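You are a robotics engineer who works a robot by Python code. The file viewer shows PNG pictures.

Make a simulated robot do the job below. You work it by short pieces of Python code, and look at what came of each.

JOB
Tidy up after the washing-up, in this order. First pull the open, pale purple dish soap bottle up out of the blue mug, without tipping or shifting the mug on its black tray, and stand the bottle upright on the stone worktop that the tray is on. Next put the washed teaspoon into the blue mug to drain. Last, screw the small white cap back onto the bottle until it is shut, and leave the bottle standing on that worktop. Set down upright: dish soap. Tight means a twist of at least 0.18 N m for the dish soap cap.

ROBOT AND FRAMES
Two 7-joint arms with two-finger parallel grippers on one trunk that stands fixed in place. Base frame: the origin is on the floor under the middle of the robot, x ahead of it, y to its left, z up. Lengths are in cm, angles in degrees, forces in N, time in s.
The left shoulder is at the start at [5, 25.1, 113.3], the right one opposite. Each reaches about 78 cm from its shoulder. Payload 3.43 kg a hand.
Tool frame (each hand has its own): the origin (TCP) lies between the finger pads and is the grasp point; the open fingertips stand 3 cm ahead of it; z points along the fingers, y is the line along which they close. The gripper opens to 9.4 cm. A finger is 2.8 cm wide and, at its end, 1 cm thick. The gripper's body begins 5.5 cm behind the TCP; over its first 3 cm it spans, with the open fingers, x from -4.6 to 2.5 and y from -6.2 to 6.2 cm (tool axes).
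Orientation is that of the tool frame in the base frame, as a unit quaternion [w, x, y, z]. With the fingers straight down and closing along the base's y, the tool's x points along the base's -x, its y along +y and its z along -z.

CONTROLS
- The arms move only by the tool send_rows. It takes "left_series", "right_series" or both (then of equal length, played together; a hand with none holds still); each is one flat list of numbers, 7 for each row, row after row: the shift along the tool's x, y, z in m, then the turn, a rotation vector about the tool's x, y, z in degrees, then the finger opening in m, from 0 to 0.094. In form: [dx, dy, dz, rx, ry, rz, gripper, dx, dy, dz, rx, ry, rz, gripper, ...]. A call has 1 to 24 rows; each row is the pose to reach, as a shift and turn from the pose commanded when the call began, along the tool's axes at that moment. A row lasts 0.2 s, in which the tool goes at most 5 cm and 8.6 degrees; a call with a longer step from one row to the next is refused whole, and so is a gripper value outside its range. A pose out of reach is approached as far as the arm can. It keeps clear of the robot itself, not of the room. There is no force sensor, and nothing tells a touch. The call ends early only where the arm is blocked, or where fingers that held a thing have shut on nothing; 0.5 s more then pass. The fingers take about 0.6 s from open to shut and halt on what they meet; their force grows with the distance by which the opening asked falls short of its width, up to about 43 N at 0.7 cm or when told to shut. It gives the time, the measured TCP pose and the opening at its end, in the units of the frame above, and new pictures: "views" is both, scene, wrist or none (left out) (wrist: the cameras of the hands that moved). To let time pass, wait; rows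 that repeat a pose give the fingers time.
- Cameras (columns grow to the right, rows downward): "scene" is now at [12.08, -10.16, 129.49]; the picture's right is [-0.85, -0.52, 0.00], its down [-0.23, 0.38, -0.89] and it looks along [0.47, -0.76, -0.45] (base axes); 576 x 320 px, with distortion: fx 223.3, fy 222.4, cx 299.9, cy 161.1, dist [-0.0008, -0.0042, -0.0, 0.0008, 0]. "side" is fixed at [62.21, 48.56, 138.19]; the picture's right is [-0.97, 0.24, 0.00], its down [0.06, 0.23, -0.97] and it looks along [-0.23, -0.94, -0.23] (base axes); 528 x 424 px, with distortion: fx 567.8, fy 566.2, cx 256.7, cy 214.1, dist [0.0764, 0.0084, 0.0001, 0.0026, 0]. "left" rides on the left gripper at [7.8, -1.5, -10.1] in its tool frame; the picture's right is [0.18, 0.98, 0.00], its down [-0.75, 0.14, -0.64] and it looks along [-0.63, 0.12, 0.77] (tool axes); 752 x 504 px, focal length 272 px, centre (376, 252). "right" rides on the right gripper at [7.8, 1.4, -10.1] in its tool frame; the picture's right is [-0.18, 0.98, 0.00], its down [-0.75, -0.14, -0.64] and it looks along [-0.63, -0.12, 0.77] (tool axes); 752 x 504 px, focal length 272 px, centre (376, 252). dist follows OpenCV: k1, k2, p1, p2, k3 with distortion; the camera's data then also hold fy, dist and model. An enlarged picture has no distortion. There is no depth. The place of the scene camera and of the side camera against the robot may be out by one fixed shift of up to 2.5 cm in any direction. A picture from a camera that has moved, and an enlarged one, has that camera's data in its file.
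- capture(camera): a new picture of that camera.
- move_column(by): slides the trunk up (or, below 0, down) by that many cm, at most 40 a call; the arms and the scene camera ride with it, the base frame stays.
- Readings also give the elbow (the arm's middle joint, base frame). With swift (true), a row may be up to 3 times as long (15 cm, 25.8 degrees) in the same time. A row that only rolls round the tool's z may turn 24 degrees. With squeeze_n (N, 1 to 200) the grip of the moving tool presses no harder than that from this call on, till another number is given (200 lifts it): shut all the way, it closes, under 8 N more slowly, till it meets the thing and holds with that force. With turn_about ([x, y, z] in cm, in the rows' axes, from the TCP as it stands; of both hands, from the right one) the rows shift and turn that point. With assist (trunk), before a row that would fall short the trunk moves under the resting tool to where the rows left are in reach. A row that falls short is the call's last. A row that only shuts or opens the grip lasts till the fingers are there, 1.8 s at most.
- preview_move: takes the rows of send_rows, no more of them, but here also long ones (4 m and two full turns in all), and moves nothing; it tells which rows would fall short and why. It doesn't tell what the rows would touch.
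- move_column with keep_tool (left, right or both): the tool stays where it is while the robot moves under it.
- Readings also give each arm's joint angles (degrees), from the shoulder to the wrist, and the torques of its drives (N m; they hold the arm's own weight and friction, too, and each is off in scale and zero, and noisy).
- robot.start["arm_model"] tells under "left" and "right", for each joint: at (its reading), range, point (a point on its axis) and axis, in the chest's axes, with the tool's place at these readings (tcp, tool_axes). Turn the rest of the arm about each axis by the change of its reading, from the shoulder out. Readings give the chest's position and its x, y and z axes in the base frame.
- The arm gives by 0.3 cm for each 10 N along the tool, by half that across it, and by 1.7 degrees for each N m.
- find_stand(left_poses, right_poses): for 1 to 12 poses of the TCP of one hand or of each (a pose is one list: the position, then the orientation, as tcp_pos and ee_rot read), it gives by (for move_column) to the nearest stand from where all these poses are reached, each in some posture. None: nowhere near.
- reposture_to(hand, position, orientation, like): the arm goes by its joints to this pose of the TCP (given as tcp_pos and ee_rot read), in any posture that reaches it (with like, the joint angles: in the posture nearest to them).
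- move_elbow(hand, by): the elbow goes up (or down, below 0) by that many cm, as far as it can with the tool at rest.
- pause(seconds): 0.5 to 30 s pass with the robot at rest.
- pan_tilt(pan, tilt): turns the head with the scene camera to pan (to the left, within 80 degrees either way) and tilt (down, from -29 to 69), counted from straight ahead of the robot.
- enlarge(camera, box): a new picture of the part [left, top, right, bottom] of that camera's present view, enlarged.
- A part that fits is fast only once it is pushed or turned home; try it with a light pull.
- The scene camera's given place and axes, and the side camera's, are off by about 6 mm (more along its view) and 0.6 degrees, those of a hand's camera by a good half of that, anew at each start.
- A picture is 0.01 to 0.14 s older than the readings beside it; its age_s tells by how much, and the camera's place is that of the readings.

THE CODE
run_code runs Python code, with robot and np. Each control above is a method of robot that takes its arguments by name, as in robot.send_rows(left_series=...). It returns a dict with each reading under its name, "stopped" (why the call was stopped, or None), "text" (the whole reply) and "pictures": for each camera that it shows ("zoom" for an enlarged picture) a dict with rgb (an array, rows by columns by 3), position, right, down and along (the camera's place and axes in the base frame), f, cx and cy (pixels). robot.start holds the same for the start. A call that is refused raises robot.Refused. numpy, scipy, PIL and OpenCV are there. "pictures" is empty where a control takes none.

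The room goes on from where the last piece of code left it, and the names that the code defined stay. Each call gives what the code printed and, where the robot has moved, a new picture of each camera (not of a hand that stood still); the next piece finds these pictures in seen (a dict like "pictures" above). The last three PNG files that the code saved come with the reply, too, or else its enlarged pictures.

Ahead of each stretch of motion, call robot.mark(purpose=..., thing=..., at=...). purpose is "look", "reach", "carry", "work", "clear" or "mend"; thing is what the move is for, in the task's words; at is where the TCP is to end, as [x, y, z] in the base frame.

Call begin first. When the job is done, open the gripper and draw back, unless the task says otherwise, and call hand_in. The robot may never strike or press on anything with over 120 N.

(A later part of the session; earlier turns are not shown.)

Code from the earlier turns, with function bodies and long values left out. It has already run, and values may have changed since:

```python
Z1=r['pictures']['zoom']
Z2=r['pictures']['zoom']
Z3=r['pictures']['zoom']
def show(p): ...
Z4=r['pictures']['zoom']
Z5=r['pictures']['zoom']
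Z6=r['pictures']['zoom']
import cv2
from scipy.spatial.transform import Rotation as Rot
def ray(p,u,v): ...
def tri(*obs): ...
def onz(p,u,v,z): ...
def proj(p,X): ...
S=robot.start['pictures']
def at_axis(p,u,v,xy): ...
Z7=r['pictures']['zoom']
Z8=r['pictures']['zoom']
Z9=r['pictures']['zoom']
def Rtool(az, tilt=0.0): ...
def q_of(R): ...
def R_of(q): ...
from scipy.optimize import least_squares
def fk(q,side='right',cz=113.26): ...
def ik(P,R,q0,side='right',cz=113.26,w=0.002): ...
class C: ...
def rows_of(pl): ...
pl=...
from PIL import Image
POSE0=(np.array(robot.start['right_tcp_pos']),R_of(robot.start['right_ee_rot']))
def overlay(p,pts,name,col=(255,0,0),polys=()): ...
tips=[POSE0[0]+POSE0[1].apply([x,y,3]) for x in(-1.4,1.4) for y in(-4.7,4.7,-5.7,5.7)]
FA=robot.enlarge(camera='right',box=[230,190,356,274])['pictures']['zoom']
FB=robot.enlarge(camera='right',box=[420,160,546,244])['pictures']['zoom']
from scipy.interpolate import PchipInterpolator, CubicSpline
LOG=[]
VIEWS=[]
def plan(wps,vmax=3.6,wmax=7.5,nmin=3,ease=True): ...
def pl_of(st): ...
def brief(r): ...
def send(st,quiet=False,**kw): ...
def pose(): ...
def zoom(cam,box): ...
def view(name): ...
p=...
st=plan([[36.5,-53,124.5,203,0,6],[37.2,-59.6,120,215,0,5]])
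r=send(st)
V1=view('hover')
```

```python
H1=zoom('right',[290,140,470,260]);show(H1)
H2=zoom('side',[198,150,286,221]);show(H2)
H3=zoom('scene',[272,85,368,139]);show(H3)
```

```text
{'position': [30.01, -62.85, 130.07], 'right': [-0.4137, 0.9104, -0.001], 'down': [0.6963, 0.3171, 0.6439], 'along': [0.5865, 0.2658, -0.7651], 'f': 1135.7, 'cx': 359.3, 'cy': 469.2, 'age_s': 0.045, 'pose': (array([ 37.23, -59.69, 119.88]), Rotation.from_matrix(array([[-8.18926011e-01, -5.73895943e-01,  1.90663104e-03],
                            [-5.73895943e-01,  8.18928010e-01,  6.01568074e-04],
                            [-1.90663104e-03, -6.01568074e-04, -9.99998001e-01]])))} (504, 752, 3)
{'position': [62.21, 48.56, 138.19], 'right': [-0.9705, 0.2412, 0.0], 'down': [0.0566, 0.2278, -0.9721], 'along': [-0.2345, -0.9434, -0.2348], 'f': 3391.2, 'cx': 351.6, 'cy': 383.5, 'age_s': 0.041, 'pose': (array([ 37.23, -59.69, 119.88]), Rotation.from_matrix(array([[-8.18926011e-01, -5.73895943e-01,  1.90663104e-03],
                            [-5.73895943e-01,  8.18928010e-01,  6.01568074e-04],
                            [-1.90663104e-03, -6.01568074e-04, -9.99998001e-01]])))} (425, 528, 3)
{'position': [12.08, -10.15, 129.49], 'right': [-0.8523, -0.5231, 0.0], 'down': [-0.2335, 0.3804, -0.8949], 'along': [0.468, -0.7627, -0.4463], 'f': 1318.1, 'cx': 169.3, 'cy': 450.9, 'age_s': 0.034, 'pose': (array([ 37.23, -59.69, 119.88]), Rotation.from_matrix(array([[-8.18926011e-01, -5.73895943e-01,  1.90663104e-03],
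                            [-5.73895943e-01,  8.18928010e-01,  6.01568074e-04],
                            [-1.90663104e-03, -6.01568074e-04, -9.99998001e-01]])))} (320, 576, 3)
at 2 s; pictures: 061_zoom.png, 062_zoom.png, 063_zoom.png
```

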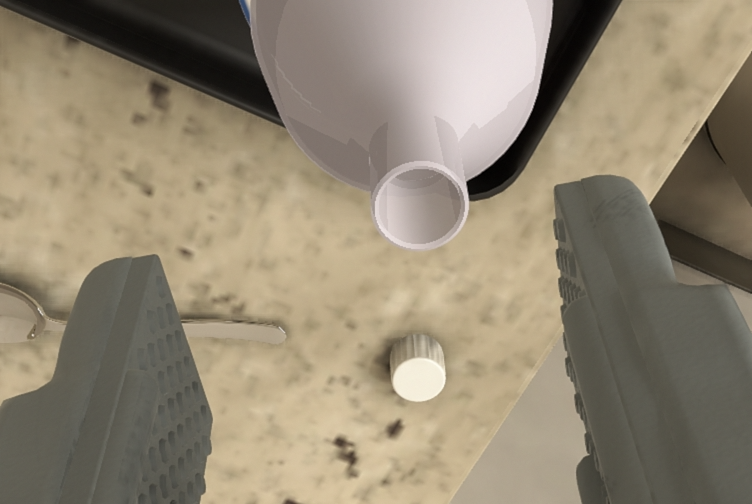

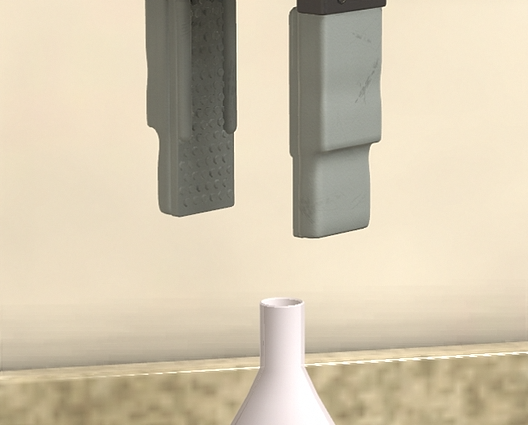

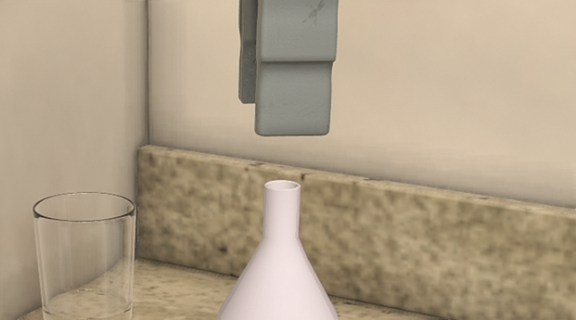

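```python
LP=(np.array(robot.start['left_tcp_pos']),R_of(robot.start['left_ee_rot']))
for p in (Z1,Z2,Z6,Z7,Z8,H2,S['side']): p['cam']='side'
for p in (Z3,H3,S['scene']): p['cam']='scene'
for p in (Z4,FA,FB,H1,V1,VIEWS[0],S['right'],Z9): p['cam']='right'
for p in (Z5,S['left']): p['cam']='left'
CAMS=['right','side','scene','left'];CAL={c:np.zeros(6) for c in CAMS}
def cor(p,cal=None):
    c=(cal or CAL)[p['cam']];M=np.array([p['right'],p['down'],p['along']]).T
    M2=M@Rot.from_rotvec(np.radians(c[3:])).as_matrix()
    q=dict(p);q['position']=np.array(p['position'])+M@c[:3];q['right'],q['down'],q['along']=M2.T;return q
def zoom(cam,box):
    p=robot.enlarge(camera=cam,box=[int(b) for b in box])['pictures']['zoom'];p['pose']=pose();p['cam']=cam;return p
def view(name):
    p=robot.capture(camera='right')['pictures']['right'];p['pose']=pose();p['name']=name;p['cam']='right';VIEWS.append(p);return p
PH=H1['pose']
FING=[(FA,POSE0,1,-4.7,355,103),(FA,POSE0,-1,-4.7,456,326),(FB,POSE0,1,4.7,271,99),(FB,POSE0,-1,4.7,264,358),
(Z7,POSE0,-1,-4.7,213,364),(Z7,POSE0,1,-4.7,266,362),(Z7,POSE0,-1,4.7,270,388),
(Z8,LP,-1,-4.7,137,337),(Z8,LP,1,-4.7,214,334),(Z8,LP,-1,4.7,321,370),
(H1,PH,1,-2.5,158,254),(H1,PH,-1,-2.5,213,420),(H1,PH,1,2.5,555,185),
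(H2,PH,-1,-2.5,177,216),(H2,PH,1,-2.5,234,206),(H2,PH,-1,2.5,293,236),(H3,PH,-1,-2.5,243,104)]
PTS={'mouth':[(Z6,265,68),(Z3,338.5,30),(Z4,178,408),(H1,420,205.5),(H2,282,302),(H3,282.5,185)],
'cap':[(Z2,336.5,289),(Z3,164,221),(FA,581,115),(Z5,443,303),(H1,418.5,379.5)],
'send':[(Z2,283,268),(Z3,191,206),(FA,452,151),(Z5,368,297),(H1,286,335)]}
PLANE=[]
def ba(verbose=True):
    names=list(PTS)
    X0=[tri(*[(cor(p),u,v) for p,u,v in PTS[n]])[0] for n in names]
    x0=np.r_[np.concatenate([CAL[c] for c in CAMS]),1.33,3.0,90.5,np.concatenate(X0)]
    def res(x,det=False):
        cal={c:x[6*i:6*i+6] for i,c in enumerate(CAMS)};w,tz,zt=x[24:27];r=[];cache={}
        def cc(p):
            if id(p) not in cache: cache[id(p)]=cor(p,cal)
            return cache[id(p)]
        def e(p,X,u,v,s):
            q=cc(p);d=(X-q['position'])@q['along'];er=(proj(q,X)-[u,v])*d/q['f'];sg=np.hypot(s,1.2*d/q['f'])
            if det: print('   ',p['cam'],np.round(er,2),end='')
            return er/sg
        for p,ps,sx,y,u,v in FING: r+=list(e(p,ps[0]+ps[1].apply([sx*w,y,tz]),u,v,0.03 if p['cam']=='right' else 0.06))
        for i,n in enumerate(names):
            if det: print('\n',n,np.round(x[27+3*i:30+3*i],2))
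            for p,u,v in PTS[n]: r+=list(e(p,x[27+3*i:30+3*i],u,v,0.05))
        for pa,A,pb,B in PLANE:
            def gp(p,UV):
                q=cc(p);D=np.outer((UV[:,0]-q['cx'])/q['f'],q['right'])+np.outer((UV[:,1]-q['cy'])/q['f'],q['down'])+q['along']
                return (q['position']+D*((zt-q['position'][2])/D[:,2])[:,None])[:,:2]
            r+=list(((gp(pa,A)-gp(pb,B))/(0.06*np.sqrt(max(1,len(A)/6)))).ravel())
        for c,s in zip(CAMS,(0.25,1.0,1.0,0.25)): r+=list(cal[c][:3]/s)+list(cal[c][3:]/(0.3 if s<.5 else 0.5))
        r+=[(w-1.35)/0.1,(tz-3)/0.05,(zt-90.5)/2]
        return np.array(r)
    s=least_squares(res,x0,loss='soft_l1');x=s.x
    for i,c in enumerate(CAMS): CAL[c]=x[6*i:6*i+6].copy()
    if verbose: res(x,True)
    print('\n',{c:np.round(CAL[c],2).tolist() for c in CAMS},np.round(x[24:27],2),'cost',round(s.cost,1))
    return {n:x[27+3*i:30+3*i] for i,n in enumerate(names)}|{'zt':x[26]}
E=ba()
def ortho(p,z,x0=10,x1=75,y0=-100,y1=-46,s=10):
    xs,ys=np.meshgrid(np.arange(x0,x1,1/s),np.arange(y0,y1,1/s));q=cor(p)
    uv=proj(q,np.stack([xs.ravel(),ys.ravel(),np.full(xs.size,z)],1)).reshape(*xs.shape,2).astype(np.float32)
    return cv2.remap(p['rgb'],uv[...,0],uv[...,1],cv2.INTER_CUBIC),uv
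def match(pa,pb,z,thr=0.75):
    A,ua=ortho(pa,z);B,ub=ortho(pb,z)
    def prep(I):
        g=cv2.cvtColor(I,cv2.COLOR_RGB2GRAY).astype(np.float32);b=cv2.GaussianBlur(I,(0,0),2).astype(float)
        m=(b[...,0]>1.17*b[...,2])&(b[...,1]>1.1*b[...,2])&(b[...,0]>70)
        return cv2.GaussianBlur(g,(0,0),1.5)-cv2.GaussianBlur(g,(0,0),7),m
    a,ma=prep(A);b,mb=prep(B);h=20;R=12;oa=[];ob=[];dd=[]
    for i in range(h+R,a.shape[0]-h-R,25):
        for j in range(h+R,a.shape[1]-h-R,25):
            if ma[i-h-6:i+h+7,j-h-6:j+h+7].mean()<.995 or mb[i-h-R:i+h+R+1,j-h-R:j+h+R+1].mean()<.995: continue
            c=cv2.matchTemplate(b[i-h-R:i+h+R+1,j-h-R:j+h+R+1],a[i-h:i+h+1,j-h:j+h+1],cv2.TM_CCOEFF_NORMED)
            _,mx,_,(u,v)=cv2.minMaxLoc(c)
            if mx<thr or min(u,v)==0 or max(u,v)==2*R: continue
            du=u-R+.5*(c[v,u-1]-c[v,u+1])/(c[v,u-1]-2*mx+c[v,u+1]);dv=v-R+.5*(c[v-1,u]-c[v+1,u])/(c[v-1,u]-2*mx+c[v+1,u])
            oa.append(ua[i,j]);ob.append([cv2.getRectSubPix(np.ascontiguousarray(ub[...,k]),(1,1),(float(j+du),float(i+dv)))[0,0] for k in(0,1)]);dd.append((du,dv))
    print('matches',len(oa),np.round(np.mean(dd,0),2) if dd else '',np.round(np.std(dd,0),2) if dd else '')
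    return (pa,np.array(oa,float),pb,np.array(ob,float))
m=match(VIEWS[0],V1,90.5)
if len(m[1]): PLANE.append(m)
E=ba()
```

```text
right [0.05 0.02]    right [0.03 0.01]    right [0.01 0.05]    right [0.02 0.03]    side [ 0.03 -0.07]    side [ 0.01 -0.06]    side [ 0.02 -0.01]    side [ 0.03 -0.02]    side [ 0.03 -0.  ]    side [-0.08  0.05]    right [-0.08 -0.05]    right [-0.09 -0.13]    right [-0.18 -0.02]    side [0.07 0.05]    side [-0.03  0.02]    side [-0.09  0.01]    scene [0.02 0.01]
 mouth [ 36.72 -58.92 114.27]
    side [-0.02  0.01]    scene [-0. -0.]    right [-0.02  0.01]    right [ 0.02 -0.02]    side [ 0. -0.]    scene [-0.01 -0.  ]
 cap [ 52.74 -50.    92.82]
    side [-0.    0.01]    scene [ 0.12 -0.07]    right [0.02 0.04]    left [-0.    0.03]    right [ 0.02 -0.09]
 send [ 54.02 -55.31  91.35]
    side [ 0.01 -0.02]    scene [-0.29  0.06]    right [-0.   -0.02]    left [ 0.01 -0.02]    right [-0.03  0.02]
 {'right': [-0.17, -0.19, 0.0, 0.3, 0.14, 0.09], 'side': [1.35, -0.07, 0.36, -0.06, -0.12, 0.25], 'scene': [-0.06, 0.28, 0.54, -0.12, -0.18, 0.21], 'left': [0.07, 0.13, 0.11, -0.26, 0.32, -0.11]} [ 1.32  2.99 90.5 ] cost 24.1
matches 88 [2.47 5.  ] [0.29 0.57]
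    right [0.08 0.01]    right [0.05 0.01]    right [0.01 0.05]    right [0.   0.03]    side [ 0.06 -0.07]    side [ 0.04 -0.06]    side [ 0.05 -0.02]    side [ 0.02 -0.02]    side [0.02 0.  ]    side [-0.1   0.05]    right [-0.05 -0.06]    right [-0.07 -0.13]    right [-0.17 -0.02]    side [0.08 0.03]    side [-0.03 -0.  ]    side [-0.09 -0.02]    scene [0.04 0.01]
 mouth [ 36.74 -58.89 114.23]
    side [-0.03  0.03]    scene [-0.01  0.  ]    right [-0.11 -0.01]    right [0.04 0.  ]    side [-0.01  0.01]    scene [-0.02 -0.  ]
 cap [ 52.78 -49.75  92.81]
    side [0.   0.02]    scene [ 0.1  -0.07]    right [-0.  0.]    left [0.   0.03]    right [ 0.01 -0.  ]
 send [ 54.06 -55.05  91.34]
    side [ 0. -0.]    scene [-0.33  0.07]    right [-0.05 -0.06]    left [ 0.01 -0.02]    right [-0.02  0.11]
 {'right': [-0.3, -0.19, -0.07, 0.26, 0.57, 0.15], 'side': [1.16, 0.03, 0.05, -0.03, -0.02, 0.19], 'scene': [-0.11, 0.35, 0.18, -0.14, -0.22, 0.33], 'left': [0.08, 0.14, 0.12, -0.29, 0.47, -0.11]} [ 1.32  3.   91.14] cost 31.0
at 2 s; pictures: none, as the robot has not moved
```

```python
MOUNT=np.array([7.78,1.43,-10.1])
M0=np.array([VIEWS[0]['right'],VIEWS[0]['down'],VIEWS[0]['along']]).T
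RM=POSE0[1].inv()*Rot.from_matrix(M0)
def campose(p):
    R=Rot.from_matrix(np.array([p['right'],p['down'],p['along']]).T)*RM.inv()
    return np.array(p['position'])-R.apply(MOUNT),R
P0c=campose(FA);PHc=campose(H1);print(P0c[0],PHc[0],fk(C.last['right_joint angles'])[0])
FING=[(p,P0c if ps is POSE0 else PHc if ps is PH else ps,*o) for p,ps,*o in FING]
PTS['send']=[o for o in PTS['send'] if o[0] is not Z3]
E=ba()
def circ(c,r,z,n=60):
    t=np.linspace(0,2*np.pi,n,endpoint=False);return np.c_[c[0]+r*np.cos(t),c[1]+r*np.sin(t),np.full(n,z)]
H4=zoom('right',[270,30,510,210])
mo=E['mouth']
polys=[circ(mo,.74,mo[2]),circ(mo,3.95,100.6),circ(mo,3.22,104.2),circ(mo,3.75,91.4)]
overlay(cor(H4),[],'a.png',polys=polys);overlay(cor(Z4),[],'b.png',polys=polys);overlay(cor(Z1),[],'c.png',polys=polys)
```

```text
[ 35.01 -36.82 129.98] [ 37.23738785 -59.54900875 119.99768042] [ 37.17222108 -59.56899281 119.87491535]
    right [-0.   -0.01]    right [-0.01  0.01]    right [-0.01  0.01]    right [-0.01  0.02]    side [ 0.04 -0.07]    side [ 0.03 -0.06]    side [ 0.04 -0.05]    side [ 0.02 -0.01]    side [0.02 0.02]    side [-0.11  0.04]    right [ 0.03 -0.02]    right [ 0.02 -0.07]    right [-0.05  0.  ]    side [0.09 0.03]    side [-0.01 -0.  ]    side [-0.06 -0.02]    scene [ 0.01 -0.  ]
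 mouth [ 36.76 -58.84 114.33]
    side [-0.04  0.02]    scene [0.   0.01]    right [-0.16 -0.  ]    right [0.06 0.  ]    side [-0.02  0.01]    scene [-0.01  0.01]
 cap [ 52.81 -49.75  92.88]
    side [0.01 0.01]    scene [-0.01 -0.02]    right [-0.01  0.  ]    left [-0.01  0.03]    right [ 0.01 -0.01]
 send [ 54.1  -55.02  91.42]
    side [0.   0.01]    right [-0.03 -0.05]    left [ 0.01 -0.01]    right [-0.01  0.13]
 {'right': [-0.27, -0.12, -0.0, 0.28, 0.53, 0.19], 'side': [1.01, 0.15, -0.11, 0.07, 0.06, 0.21], 'scene': [-0.25, 0.34, 0.32, -0.04, -0.08, 0.17], 'left': [0.07, 0.15, 0.12, -0.32, 0.46, -0.14]} [ 1.33  3.   91.23] cost 18.6
at 2 s; pictures: a.png, b.png, c.png
```

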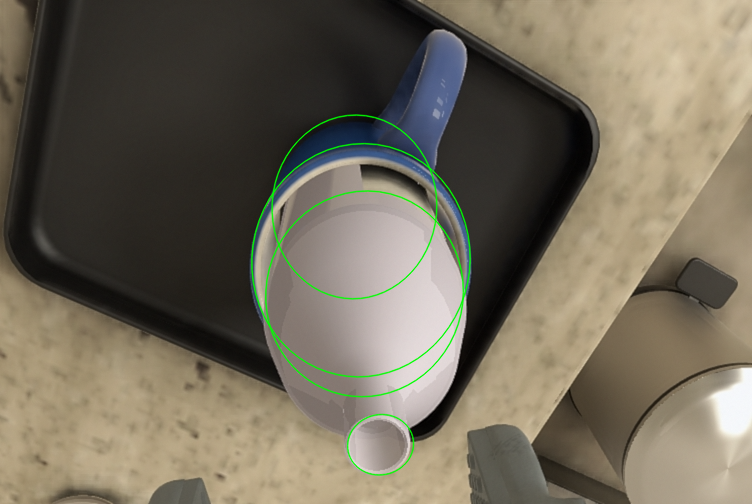

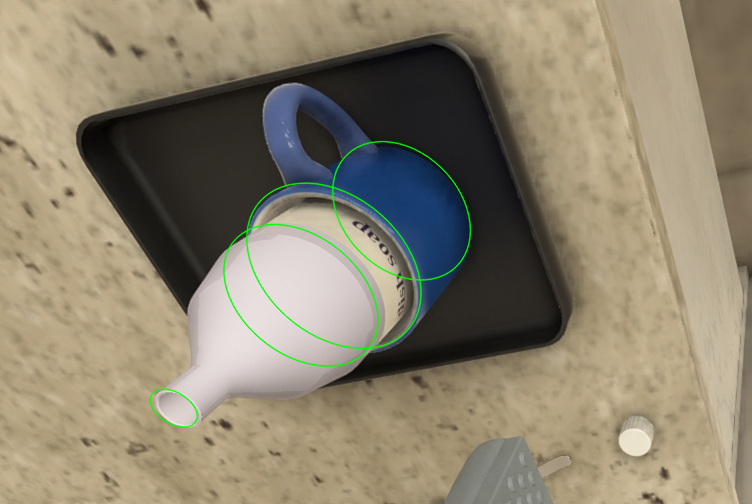

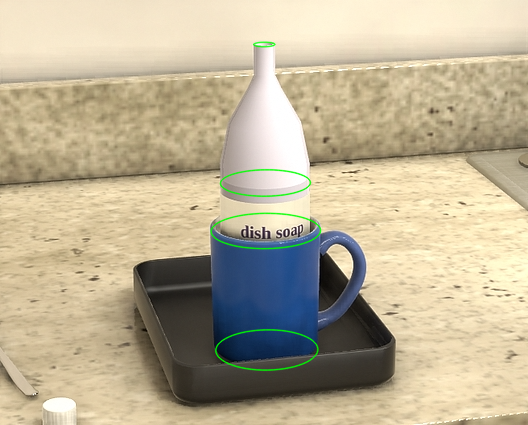

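```python
robot.mark(purpose='reach',thing='dish soap bottle',at=[36.78,-58.88,115.3])
st=plan([[36.8,-58.92,117.5,215,0,4.0],[36.78,-58.88,115.3,215,0,3.2]],vmax=1.8)
r=send(st)
V2=view('grasp');print(campose(V2)[0])
G1=zoom('right',[315,175,441,259])
G2=zoom('side',[200,170,288,241])
G3=zoom('scene',[272,90,368,144])
```

```text
t 4.2 stopped None pos [36.63, -59.0, 115.17] open 3.11 rot err [ 0.25 -0.04 -0.02]
  q [-11.4, 118.1, 16.0, 67.8, 114.7, -102.5, -47.7] tau [6.59, 11.91, 4.8, -1.64, -0.06, 0.01, 0.04] elbow [9.95, -51.43, 127.06] chest [0.01, 0.05, 113.26]
[ 36.6307312  -58.85307674 115.24115512]
at 4 s; pictures: scene, right, side, 067_zoom.png, 068_zoom.png, 069_zoom.png
```

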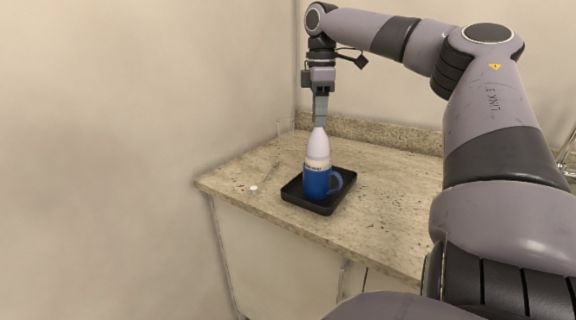

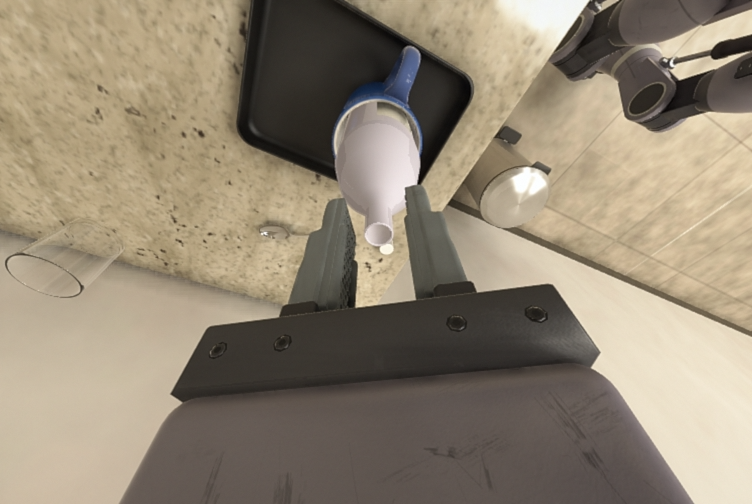

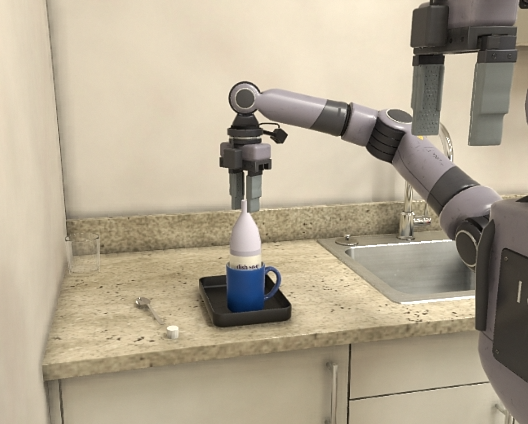

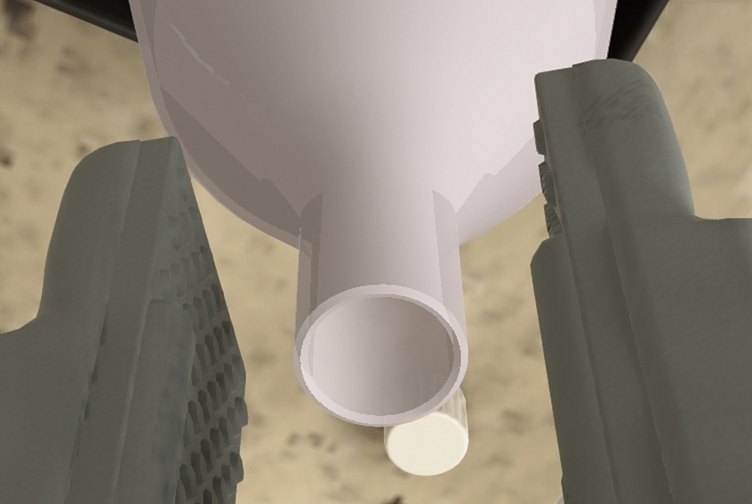

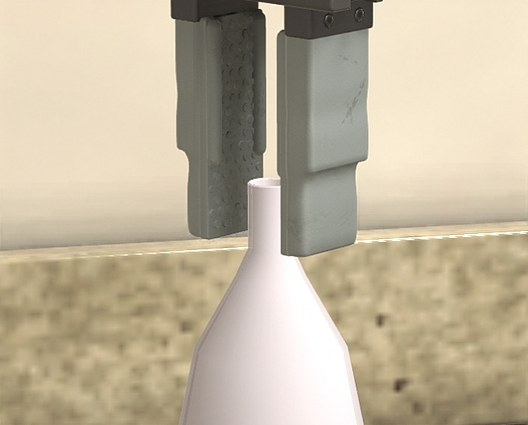

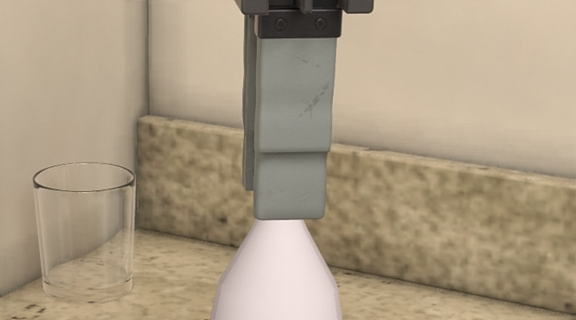

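```python
PG=campose(G1)
FING+=[(G1,PG,1,-1.6,177,136),(G1,PG,-1,-1.6,246,376),(G1,PG,1,1.6,535,73)]
PTS['mouth'].append((G1,381.5,355.5));PTS['cap'].append((G1,426.5,442))
m=match(VIEWS[0],V2,91.2)
if len(m[1]): PLANE.append(m)
E=ba()
def intool(ps,X): return np.round(ps[1].inv().apply(np.array(X)-ps[0]),2)
print(intool(PG,E['mouth']),intool(PG,onz(cor(G1),381.5,355.5,E['mouth'][2])))
MUG0=zoom('side',[205,250,293,321]);MUG0s=zoom('scene',[268,150,376,210])
```

```text
matches 72 [-2.66  1.99] [0.68 0.9 ]
    right [ 0.01 -0.01]    right [-0.01  0.03]    right [-0.02  0.02]    right [-0.03  0.04]    side [ 0.08 -0.09]    side [ 0.07 -0.06]    side [ 0.08 -0.08]    side [ 0.01 -0.  ]    side [0.   0.04]    side [-0.15  0.02]    right [ 0.04 -0.02]    right [ 0.03 -0.05]    right [-0.05  0.01]    side [ 0.07 -0.01]    side [-0.02 -0.02]    side [-0.1  -0.04]    scene [-0.01 -0.02]    right [ 0.01 -0.01]    right [-0.   -0.04]    right [-0.01  0.  ]
 mouth [ 36.71 -58.86 114.29]
    side [-0.04  0.03]    scene [0.01 0.02]    right [-0.23  0.  ]    right [ 0.06 -0.03]    side [-0.02  0.02]    scene [0.   0.01]    right [-0.   0.1]
 cap [ 52.68 -49.64  92.66]
    side [0.03 0.04]    scene [0.01 0.  ]    right [-0.05 -0.01]    left [0.01 0.01]    right [ 0.04 -0.02]    right [-0.03  0.17]
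 send [ 53.97 -54.92  91.21]
    side [-0.01  0.02]    right [-0.09 -0.04]    left [ 0. -0.]    right [0.02 0.14]
 {'right': [-0.33, -0.04, -0.04, 0.6, 0.75, 0.17], 'side': [0.75, 0.5, -0.52, 0.24, 0.22, -0.15], 'scene': [-0.23, 0.46, -0.05, -0.06, -0.03, -0.09], 'left': [0.1, 0.1, 0.12, -0.21, 0.57, -0.08]} [ 1.34  3.   90.58] cost 55.2
[-0.06 -0.05  0.95] [ 0.06 -0.03  0.95]
at 4 s; pictures: 071_zoom.png, 072_zoom.png
```

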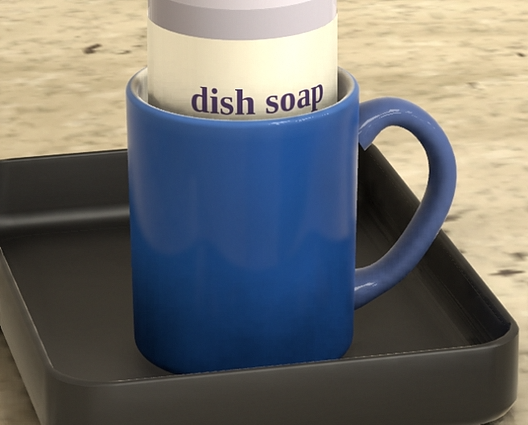

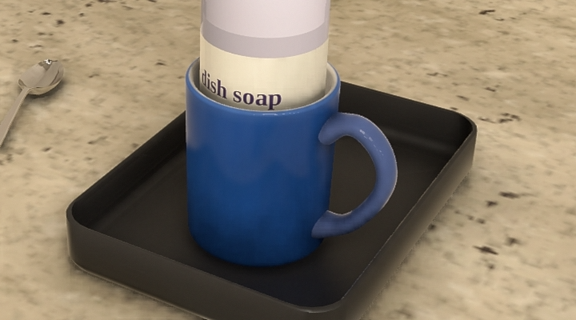

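```python
def grip(g,**kw):
    s=C.s.copy();s[5]=g;return send([s],**kw)
r=grip(0,squeeze_n=32)
if 1.0<r['right_opening']<1.8:
    robot.mark(purpose='work',thing='pull the dish soap bottle up out of the blue mug',at=[36.78,-58.88,126.8])
    r=send(plan([[36.78,-58.88,118.3,215,0,0]],vmax=1.0))
G1b=zoom('right',[270,60,510,260])
G2b=zoom('side',[180,170,310,325])
G3b=zoom('scene',[268,150,376,210])
```

```text
t 5.8 stopped None pos [36.63, -59.01, 115.16] open 1.48 rot err [ 0.14 -0.07 -0.02]
  q [-11.5, 118.2, 16.0, 67.7, 114.8, -102.6, -47.7] tau [6.46, 12.36, 4.8, -1.63, -0.03, -0.06, 0.02] elbow [9.95, -51.43, 127.06] chest [0.01, 0.05, 113.26]
t 7.1 stopped None pos [36.76, -58.82, 118.26] open 1.48 rot err [ 0.14 -0.07 -0.02]
  q [-13.5, 121.8, 18.2, 62.3, 116.9, -105.6, -50.1] tau [7.37, 13.43, 5.45, -2.5, -0.04, -0.05, 0.02] elbow [10.52, -50.11, 128.5] chest [0.03, 0.02, 113.26]
at 7 s; pictures: scene, right, side, 075_zoom.png, 076_zoom.png, 077_zoom.png
```

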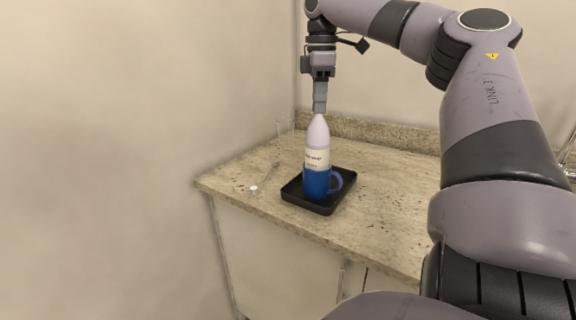

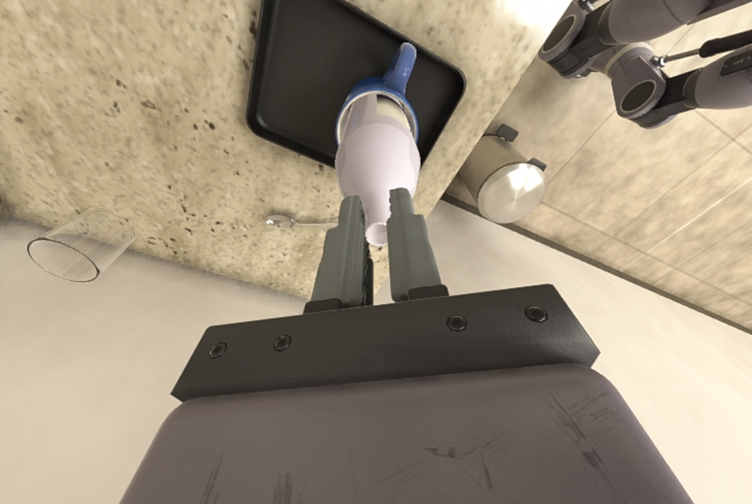

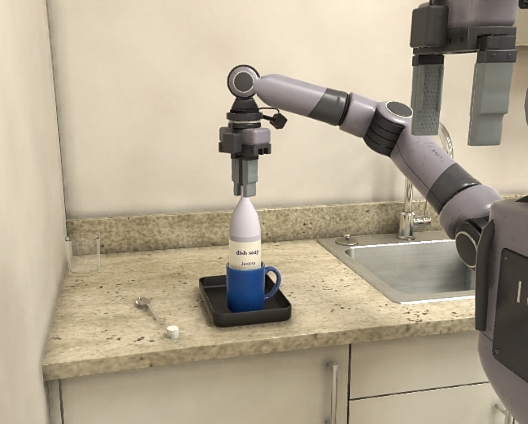

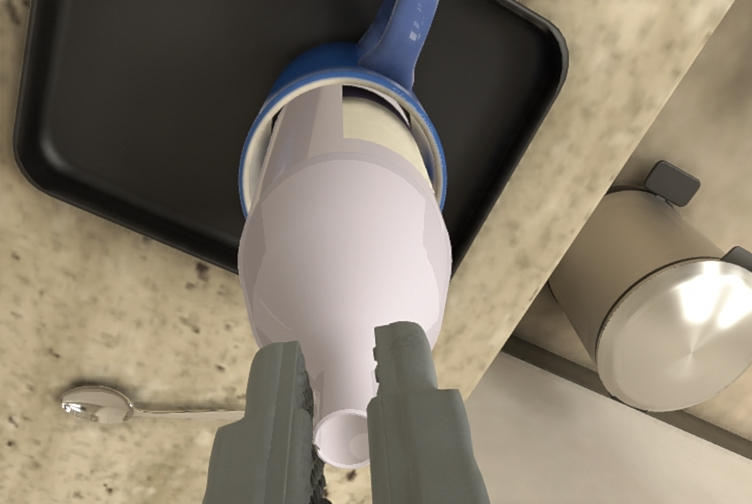

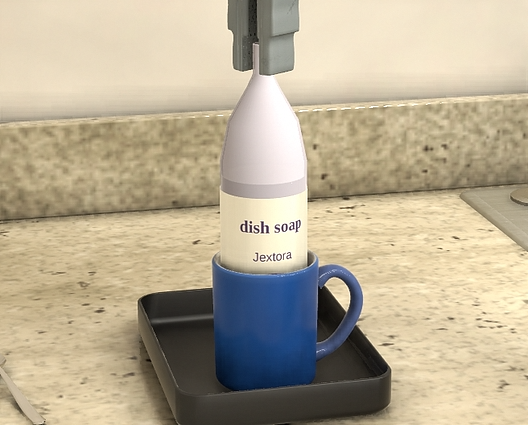

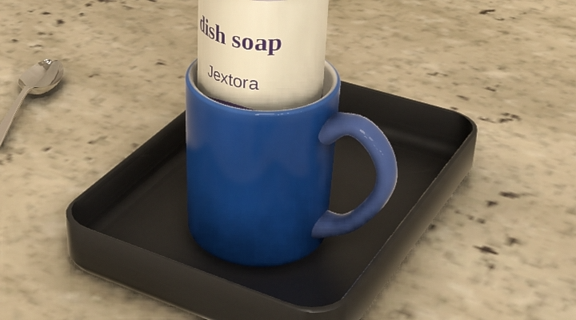

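```python
st=plan([[36.68,-58.92,126.6,215,0,0]],vmax=1.4)
print(robot.preview_move(right_series=rows_of(pl_of(st)))['text'])
r=send(st)
V3=view('lifted')
L1=zoom('side',[150,140,340,325])
L2=zoom('side',[205,225,293,296])
L3=zoom('scene',[268,135,376,210])
```

```text
every row is in reach
t 9.3 stopped None pos [36.63, -58.96, 126.78] open 1.48 rot err [ 0.11  0.03 -0.17]
  q [-21.4, 133.6, 21.0, 39.8, 122.7, -115.4, -61.2] tau [7.74, 12.39, 3.39, -2.88, 0.02, 0.05, -0.02] elbow [14.21, -46.16, 132.14] chest [0.02, 0.03, 113.28]
at 9 s; pictures: scene, right, side, 082_zoom.png, 083_zoom.png, 084_zoom.png
```

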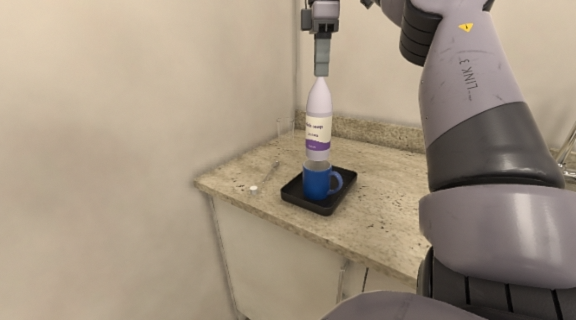

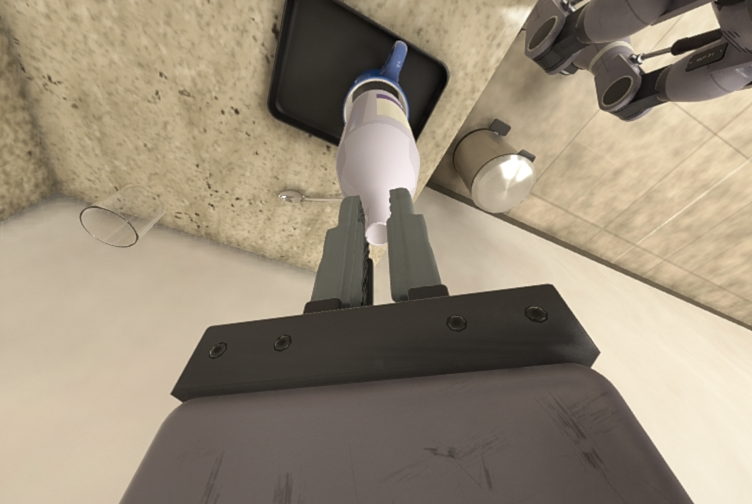

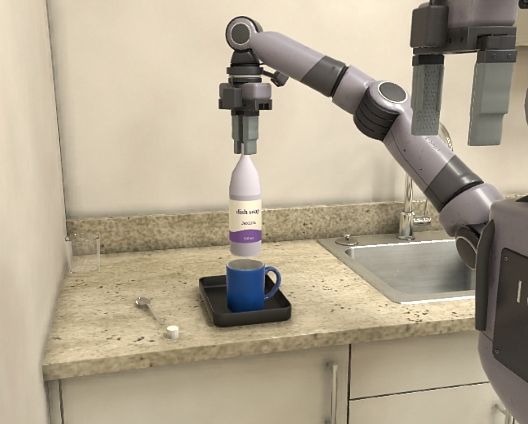

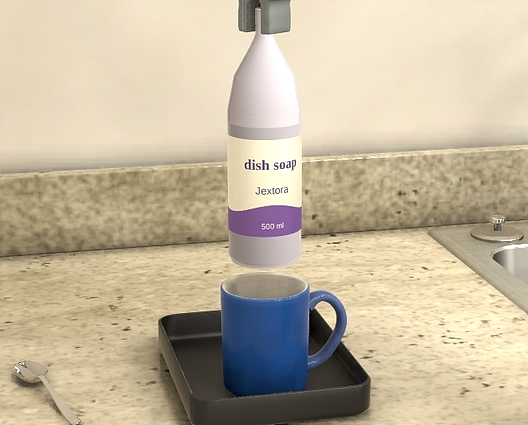

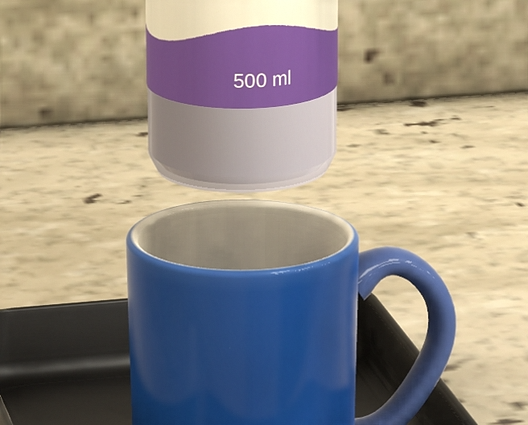

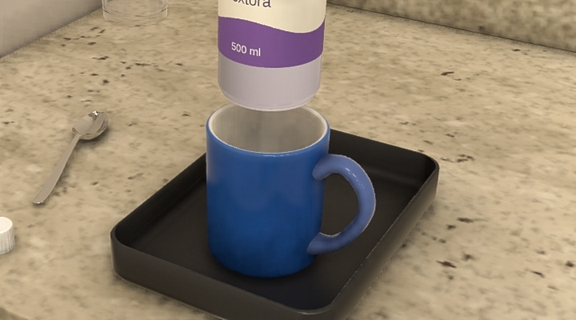

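```python
PN={}
def pkey(p): return tuple(np.round(p['position'],1))
def cor(p,cal=None,pn=None):
    c=(cal or CAL)[p['cam']].copy();pn=PN if pn is None else pn
    if p['cam']=='right' and pkey(p) in pn: c=c+pn[pkey(p)]
    M=np.array([p['right'],p['down'],p['along']]).T
    M2=M@Rot.from_rotvec(np.radians(c[3:])).as_matrix()
    q=dict(p);q['position']=np.array(p['position'])+M@c[:3];q['right'],q['down'],q['along']=M2.T;return q
def ba(verbose=False):
    names=list(PTS)
    keys=sorted({pkey(p) for n in names for p,_,_ in PTS[n] if p['cam']=='right'}|{pkey(p) for m in PLANE for p in (m[0],m[2]) if p['cam']=='right'})
    X0=[tri(*[(cor(p),u,v) for p,u,v in PTS[n]])[0] for n in names];o=27+3*len(names)
    x0=np.r_[np.concatenate([CAL[c] for c in CAMS]),1.33,3.0,90.9,np.concatenate(X0),np.concatenate([PN.get(k,np.zeros(6)) for k in keys])]
    def res(x,det=False):
        cal={c:x[6*i:6*i+6] for i,c in enumerate(CAMS)};w,tz,zt=x[24:27];r=[];cache={}
        pn={k:x[o+6*i:o+6*i+6] for i,k in enumerate(keys)}
        def cc(p,own=False):
            if (id(p),own) not in cache: cache[id(p),own]=cor(p,cal,{} if own else pn)
            return cache[id(p),own]
        def e(p,X,u,v,s,own=False):
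            q=cc(p,own);d=(X-q['position'])@q['along'];er=(proj(q,X)-[u,v])*d/q['f'];sg=np.hypot(s,1.2*d/q['f'])
            if det: print('   ',p['cam'],np.round(er,2),end='')
            return er/sg
        for p,ps,sx,y,u,v in FING: r+=list(e(p,ps[0]+ps[1].apply([sx*w,y,tz]),u,v,0.02 if p['cam']=='right' else 0.08,True))
        for i,n in enumerate(names):
            if det: print('\n',n,np.round(x[27+3*i:30+3*i],2))
            for p,u,v in PTS[n]: r+=list(e(p,x[27+3*i:30+3*i],u,v,0.02))
        for pa,A,pb,B in PLANE:
            def gp(p,UV):
                q=cc(p);D=np.outer((UV[:,0]-q['cx'])/q['f'],q['right'])+np.outer((UV[:,1]-q['cy'])/q['f'],q['down'])+q['along']
                return (q['position']+D*((zt-q['position'][2])/D[:,2])[:,None])[:,:2]
            d=gp(pa,A)-gp(pb,B)
            if det: print('\nplane',np.round(d.mean(0),3),np.round(d.std(0),3),end='')
            r+=list((d/(0.03*np.sqrt(max(1,len(A)/20)))).ravel())
        for c,s in zip(CAMS,(0.25,1.0,1.0,0.25)): r+=list(cal[c][:3]/s)+list(cal[c][3:]/(0.3 if s<.5 else 0.5))
        for k in keys: r+=list(pn[k][:3]/0.06)+list(pn[k][3:]/0.15)
        r+=[(w-1.35)/0.1,(tz-3)/0.05,(zt-90.5)/2]
        return np.array(r)
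    s=least_squares(res,x0,loss='soft_l1',max_nfev=25);x=s.x
    for i,c in enumerate(CAMS): CAL[c]=x[6*i:6*i+6].copy()
    for i,k in enumerate(keys): PN[k]=x[o+6*i:o+6*i+6].copy()
    if verbose: res(x,True)
    print('\n',{c:np.round(CAL[c],2).tolist() for c in CAMS},np.round(x[24:27],2),'cost',round(s.cost,1))
    out={n:x[27+3*i:30+3*i] for i,n in enumerate(names)}|{'zt':x[26]};print({k:np.round(v,2).tolist() for k,v in out.items()})
    return out
m=match(V2,V3,90.9)
if len(m[1]): PLANE.append(m)
E=ba(True);print({k:np.round(v,2).tolist() for k,v in PN.items()})
print('rim',tri((cor(L2),243,235),(cor(L3),268.5,127)))
# bottle bottom: front-most base edge, radius ~2.9
for p,u,v in((L2,243,192),(L3,268,112)):
    q=cor(p);d=q['position'][:2]-[36.75,-58.9];d/=np.linalg.norm(d)
    print(at_axis(q,u,v,np.array([36.75,-58.9])+2.85*d))
print(campose(V3)[0])
```

```text
matches 135 [ 0.48 -0.46] [0.48 0.41]
    right [0. 0.]    right [-0.    0.03]    right [-0.01  0.  ]    right [0.   0.02]    side [ 0.05 -0.09]    side [ 0.04 -0.07]    side [ 0.05 -0.06]    side [ 0.02 -0.01]    side [0.02 0.02]    side [-0.11  0.04]    right [ 0.03 -0.01]    right [ 0.03 -0.05]    right [-0.05  0.  ]    side [0.08 0.  ]    side [-0.02 -0.03]    side [-0.08 -0.04]    scene [-0.02 -0.03]    right [ 0.   -0.01]    right [-0.   -0.04]    right [-0.01  0.  ]
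 mouth [ 36.72 -58.86 114.3 ]
    side [-0.02  0.02]    scene [0.01 0.01]    right [-0.1  -0.02]    right [0.01 0.  ]    side [0.   0.01]    scene [0.   0.01]    right [0.   0.01]
 cap [ 52.76 -49.85  92.76]
    side [0.01 0.01]    scene [ 0.01 -0.02]    right [-0.   -0.03]    left [-0.01  0.02]    right [-0.02 -0.01]    right [-0.    0.03]
 send [ 54.04 -55.11  91.31]
    side [-0. -0.]    right [-0.01 -0.07]    left [ 0.02 -0.01]    right [-0.02  0.14]
plane [-0.001 -0.004] [0.01 0.04]
plane [-0.003 -0.003] [0.027 0.026]
plane [ 0.003 -0.001] [0.037 0.024]
 {'right': [-0.21, -0.09, 0.01, 0.42, 0.29, 0.26], 'side': [0.95, 0.21, -0.19, 0.1, 0.1, 0.11], 'scene': [-0.22, 0.41, 0.34, -0.0, -0.03, 0.02], 'left': [0.07, 0.13, 0.11, -0.27, 0.45, -0.11]} [ 1.33  3.   91.05] cost 53.6
{'mouth': [36.72, -58.86, 114.3], 'cap': [52.76, -49.85, 92.76], 'send': [54.04, -55.11, 91.31], 'zt': 91.05}
{(np.float64(27.2), np.float64(-35.4), np.float64(140.1)): [-0.11, 0.02, 0.02, -0.04, 0.16, 0.02], (np.float64(29.4), np.float64(-62.2), np.float64(136.7)): [0.04, 0.0, -0.0, -0.05, -0.07, -0.0], (np.float64(29.4), np.float64(-62.1), np.float64(125.3)): [-0.02, 0.12, -0.1, 0.01, -0.02, -0.01], (np.float64(30.0), np.float64(-62.8), np.float64(130.1)): [0.05, -0.02, -0.03, 0.05, 0.03, 0.02]}
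rim (array([ 36.67, -58.9 , 100.85]), [0.07, 0.07])
[ 37.33 -56.11 103.38]
[ 35.47 -56.35 103.25]
[ 36.59125515 -58.87326835 126.59129024]
at 9 s; pictures: none, as the robot has not moved
```

```python
BX,BY=17.5,-63.0
st=plan([[26,-61,126,248,0,0],[BX+.6,BY+.1,120.5,280,0,0],[BX,BY,115.3,285,0,0]],vmax=2.6,wmax=7)
st+=[np.array([BX,BY,z,285,0,0]) for z in (114.85,114.5,114.25)]
print(len(st),robot.preview_move(right_series=rows_of(pl_of(st)))['text'])
robot.mark(purpose='carry',thing='dish soap bottle to the worktop',at=[BX,BY,114.25])
r=send(st)
V4=view('set');print(campose(V4)[0])
u,v=proj(cor(S['side']),[BX,BY,93]);D1=zoom('side',[u-44,v-35,u+44,v+36])
u,v=proj(cor(S['scene']),[BX,BY,93]);D2=zoom('scene',[u-54,v-30,u+54,v+30])
```

```text
17 every row is in reach
t 13.0 stopped None pos [17.49, -63.19, 114.27] open 1.48 rot err [0.23 0.11 0.21]
  q [45.8, 129.8, -41.8, 88.8, 116.9, -100.5, -131.7] tau [-0.84, 9.55, 6.32, -2.53, -0.02, -0.09, -0.02] elbow [-7.04, -48.81, 127.09] chest [0.02, 0.02, 113.24]
[ 17.41974329 -63.1836151  114.21575869]
at 13 s; pictures: scene, right, side, 089_zoom.png, 090_zoom.png
```

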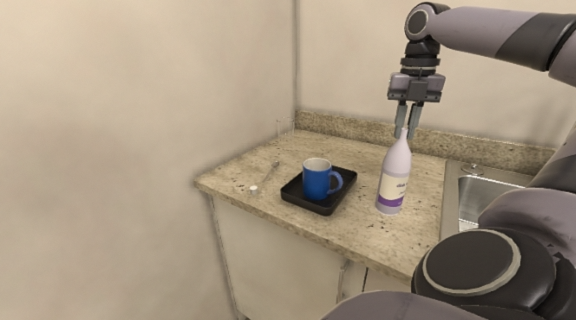

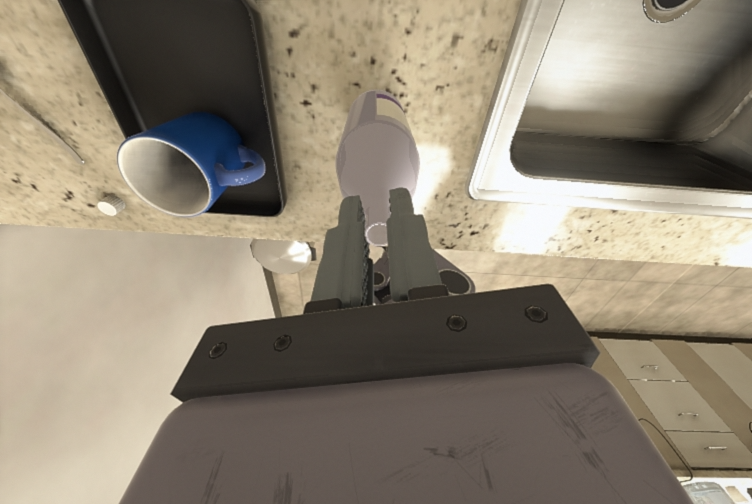

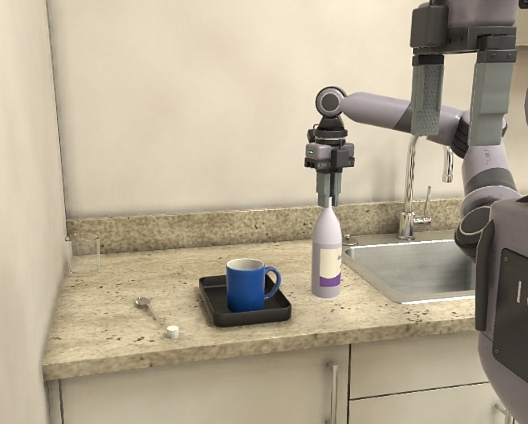

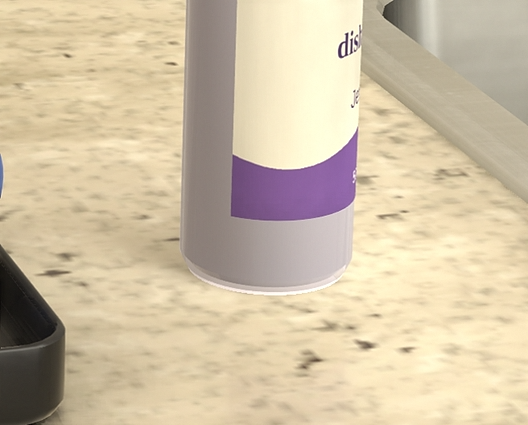

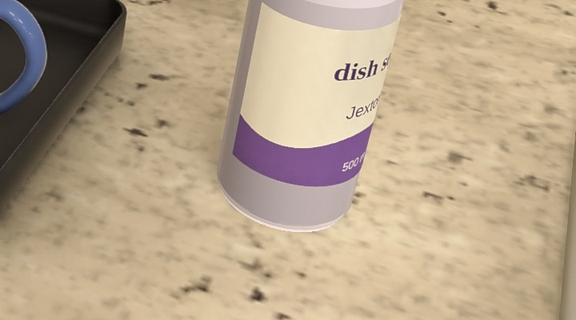

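```python
for a,b in((V3,V4),(VIEWS[0],V4)):
    m=match(a,b,91.0)
    if len(m[1]): PLANE.append(m)
E=ba()
for p,u,v in((D1,268,294),(D2,285,229)):
    q=cor(p);d=q['position'][:2]-[17.42,-63.15];d/=np.linalg.norm(d)
    print(at_axis(q,u,v,np.array([17.42,-63.15])+2.85*d))
def zat(cam,X,w):
    base=cor(S[cam]) if cam!='right' else cor(VIEWS[-1])
    u,v=proj(base,X);h={'side':424/528,'scene':320/576,'right':504/752}[cam]*w
    return zoom(cam,[round(u-w/2),round(v-h/2),round(u+w/2),round(v+h/2)])
N0=zat('side',[BX,BY,112],88)
N0r=zoom('right',[315,175,441,259])
```

```text
matches 2 [-3.94 -1.33] [0.48 0.26]
matches 13 [-3.8  -1.37] [0.65 0.23]

 {'right': [-0.23, -0.07, -0.0, 0.49, 0.33, 0.28], 'side': [0.81, 0.33, -0.38, 0.14, 0.19, -0.01], 'scene': [-0.2, 0.47, 0.22, 0.0, -0.02, -0.07], 'left': [0.07, 0.11, 0.11, -0.22, 0.47, -0.08]} [ 1.33  3.   90.91] cost 59.1
{'mouth': [36.68, -58.88, 114.27], 'cap': [52.72, -49.85, 92.65], 'send': [54.0, -55.12, 91.21], 'zt': 90.91}
[ 18.33 -60.45  90.88]
[ 16.7  -60.35  90.88]
at 13 s; pictures: 092_zoom.png, 093_zoom.png
```

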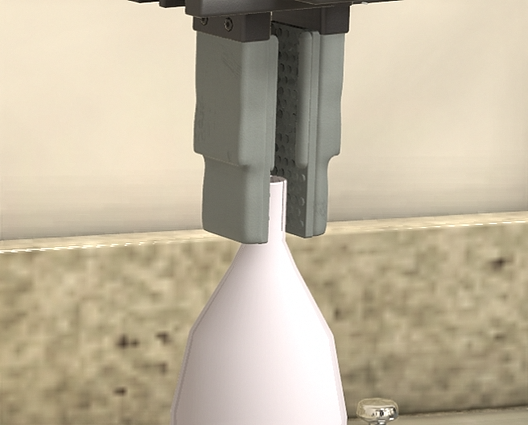

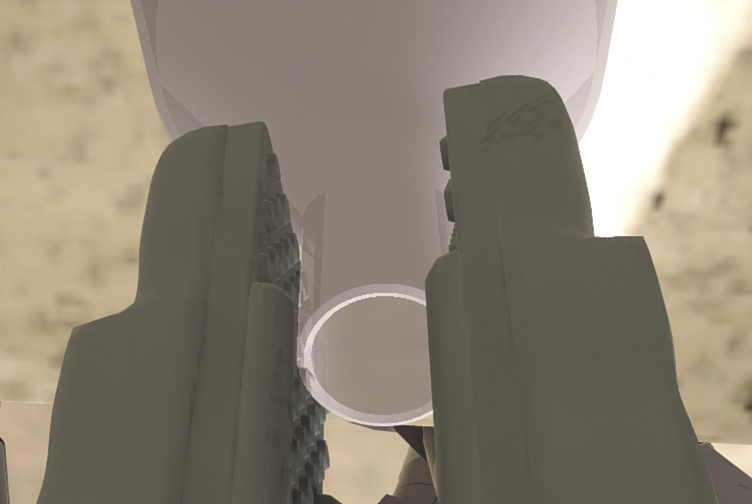

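```python
robot.mark(purpose='clear',thing='dish soap bottle',at=[BX,BY,119.5])
r=send([np.array([BX,BY,114.12,285,0,0]),np.array([BX,BY,114.12,285,0,3.4])])
V5=view('released');print(campose(V5)[0])
N1=zat('side',[BX,BY,112],88)
N1s=zat('scene',[BX,BY,112],96)
N1r=zoom('right',[315,175,441,259])
print('tip',tri((cor(Z2),133,113),(cor(Z5),125,313)),'neck',tri((cor(Z2),189,148),(cor(Z5),205,318),(cor(H1),48,322)))
```

```text
t 13.8 stopped None pos [17.64, -63.05, 114.08] open 3.39 rot err [0.23 0.11 0.21]
  q [46.0, 129.9, -42.1, 89.1, 116.8, -100.4, -131.6] tau [-0.34, 8.72, 5.28, -1.92, 0.0, -0.01, 0.02] elbow [-7.18, -48.99, 126.72] chest [0.01, 0.05, 113.24]
[ 17.43767955 -63.0752889  114.11515017]
tip (array([ 58.03, -69.62,  91.2 ]), [0.28, 0.28]) neck (array([ 56.52, -64.  ,  92.12]), [0.06, 0.09, 0.05])
at 14 s; pictures: scene, right, side, 096_zoom.png, 097_zoom.png, 098_zoom.png
```

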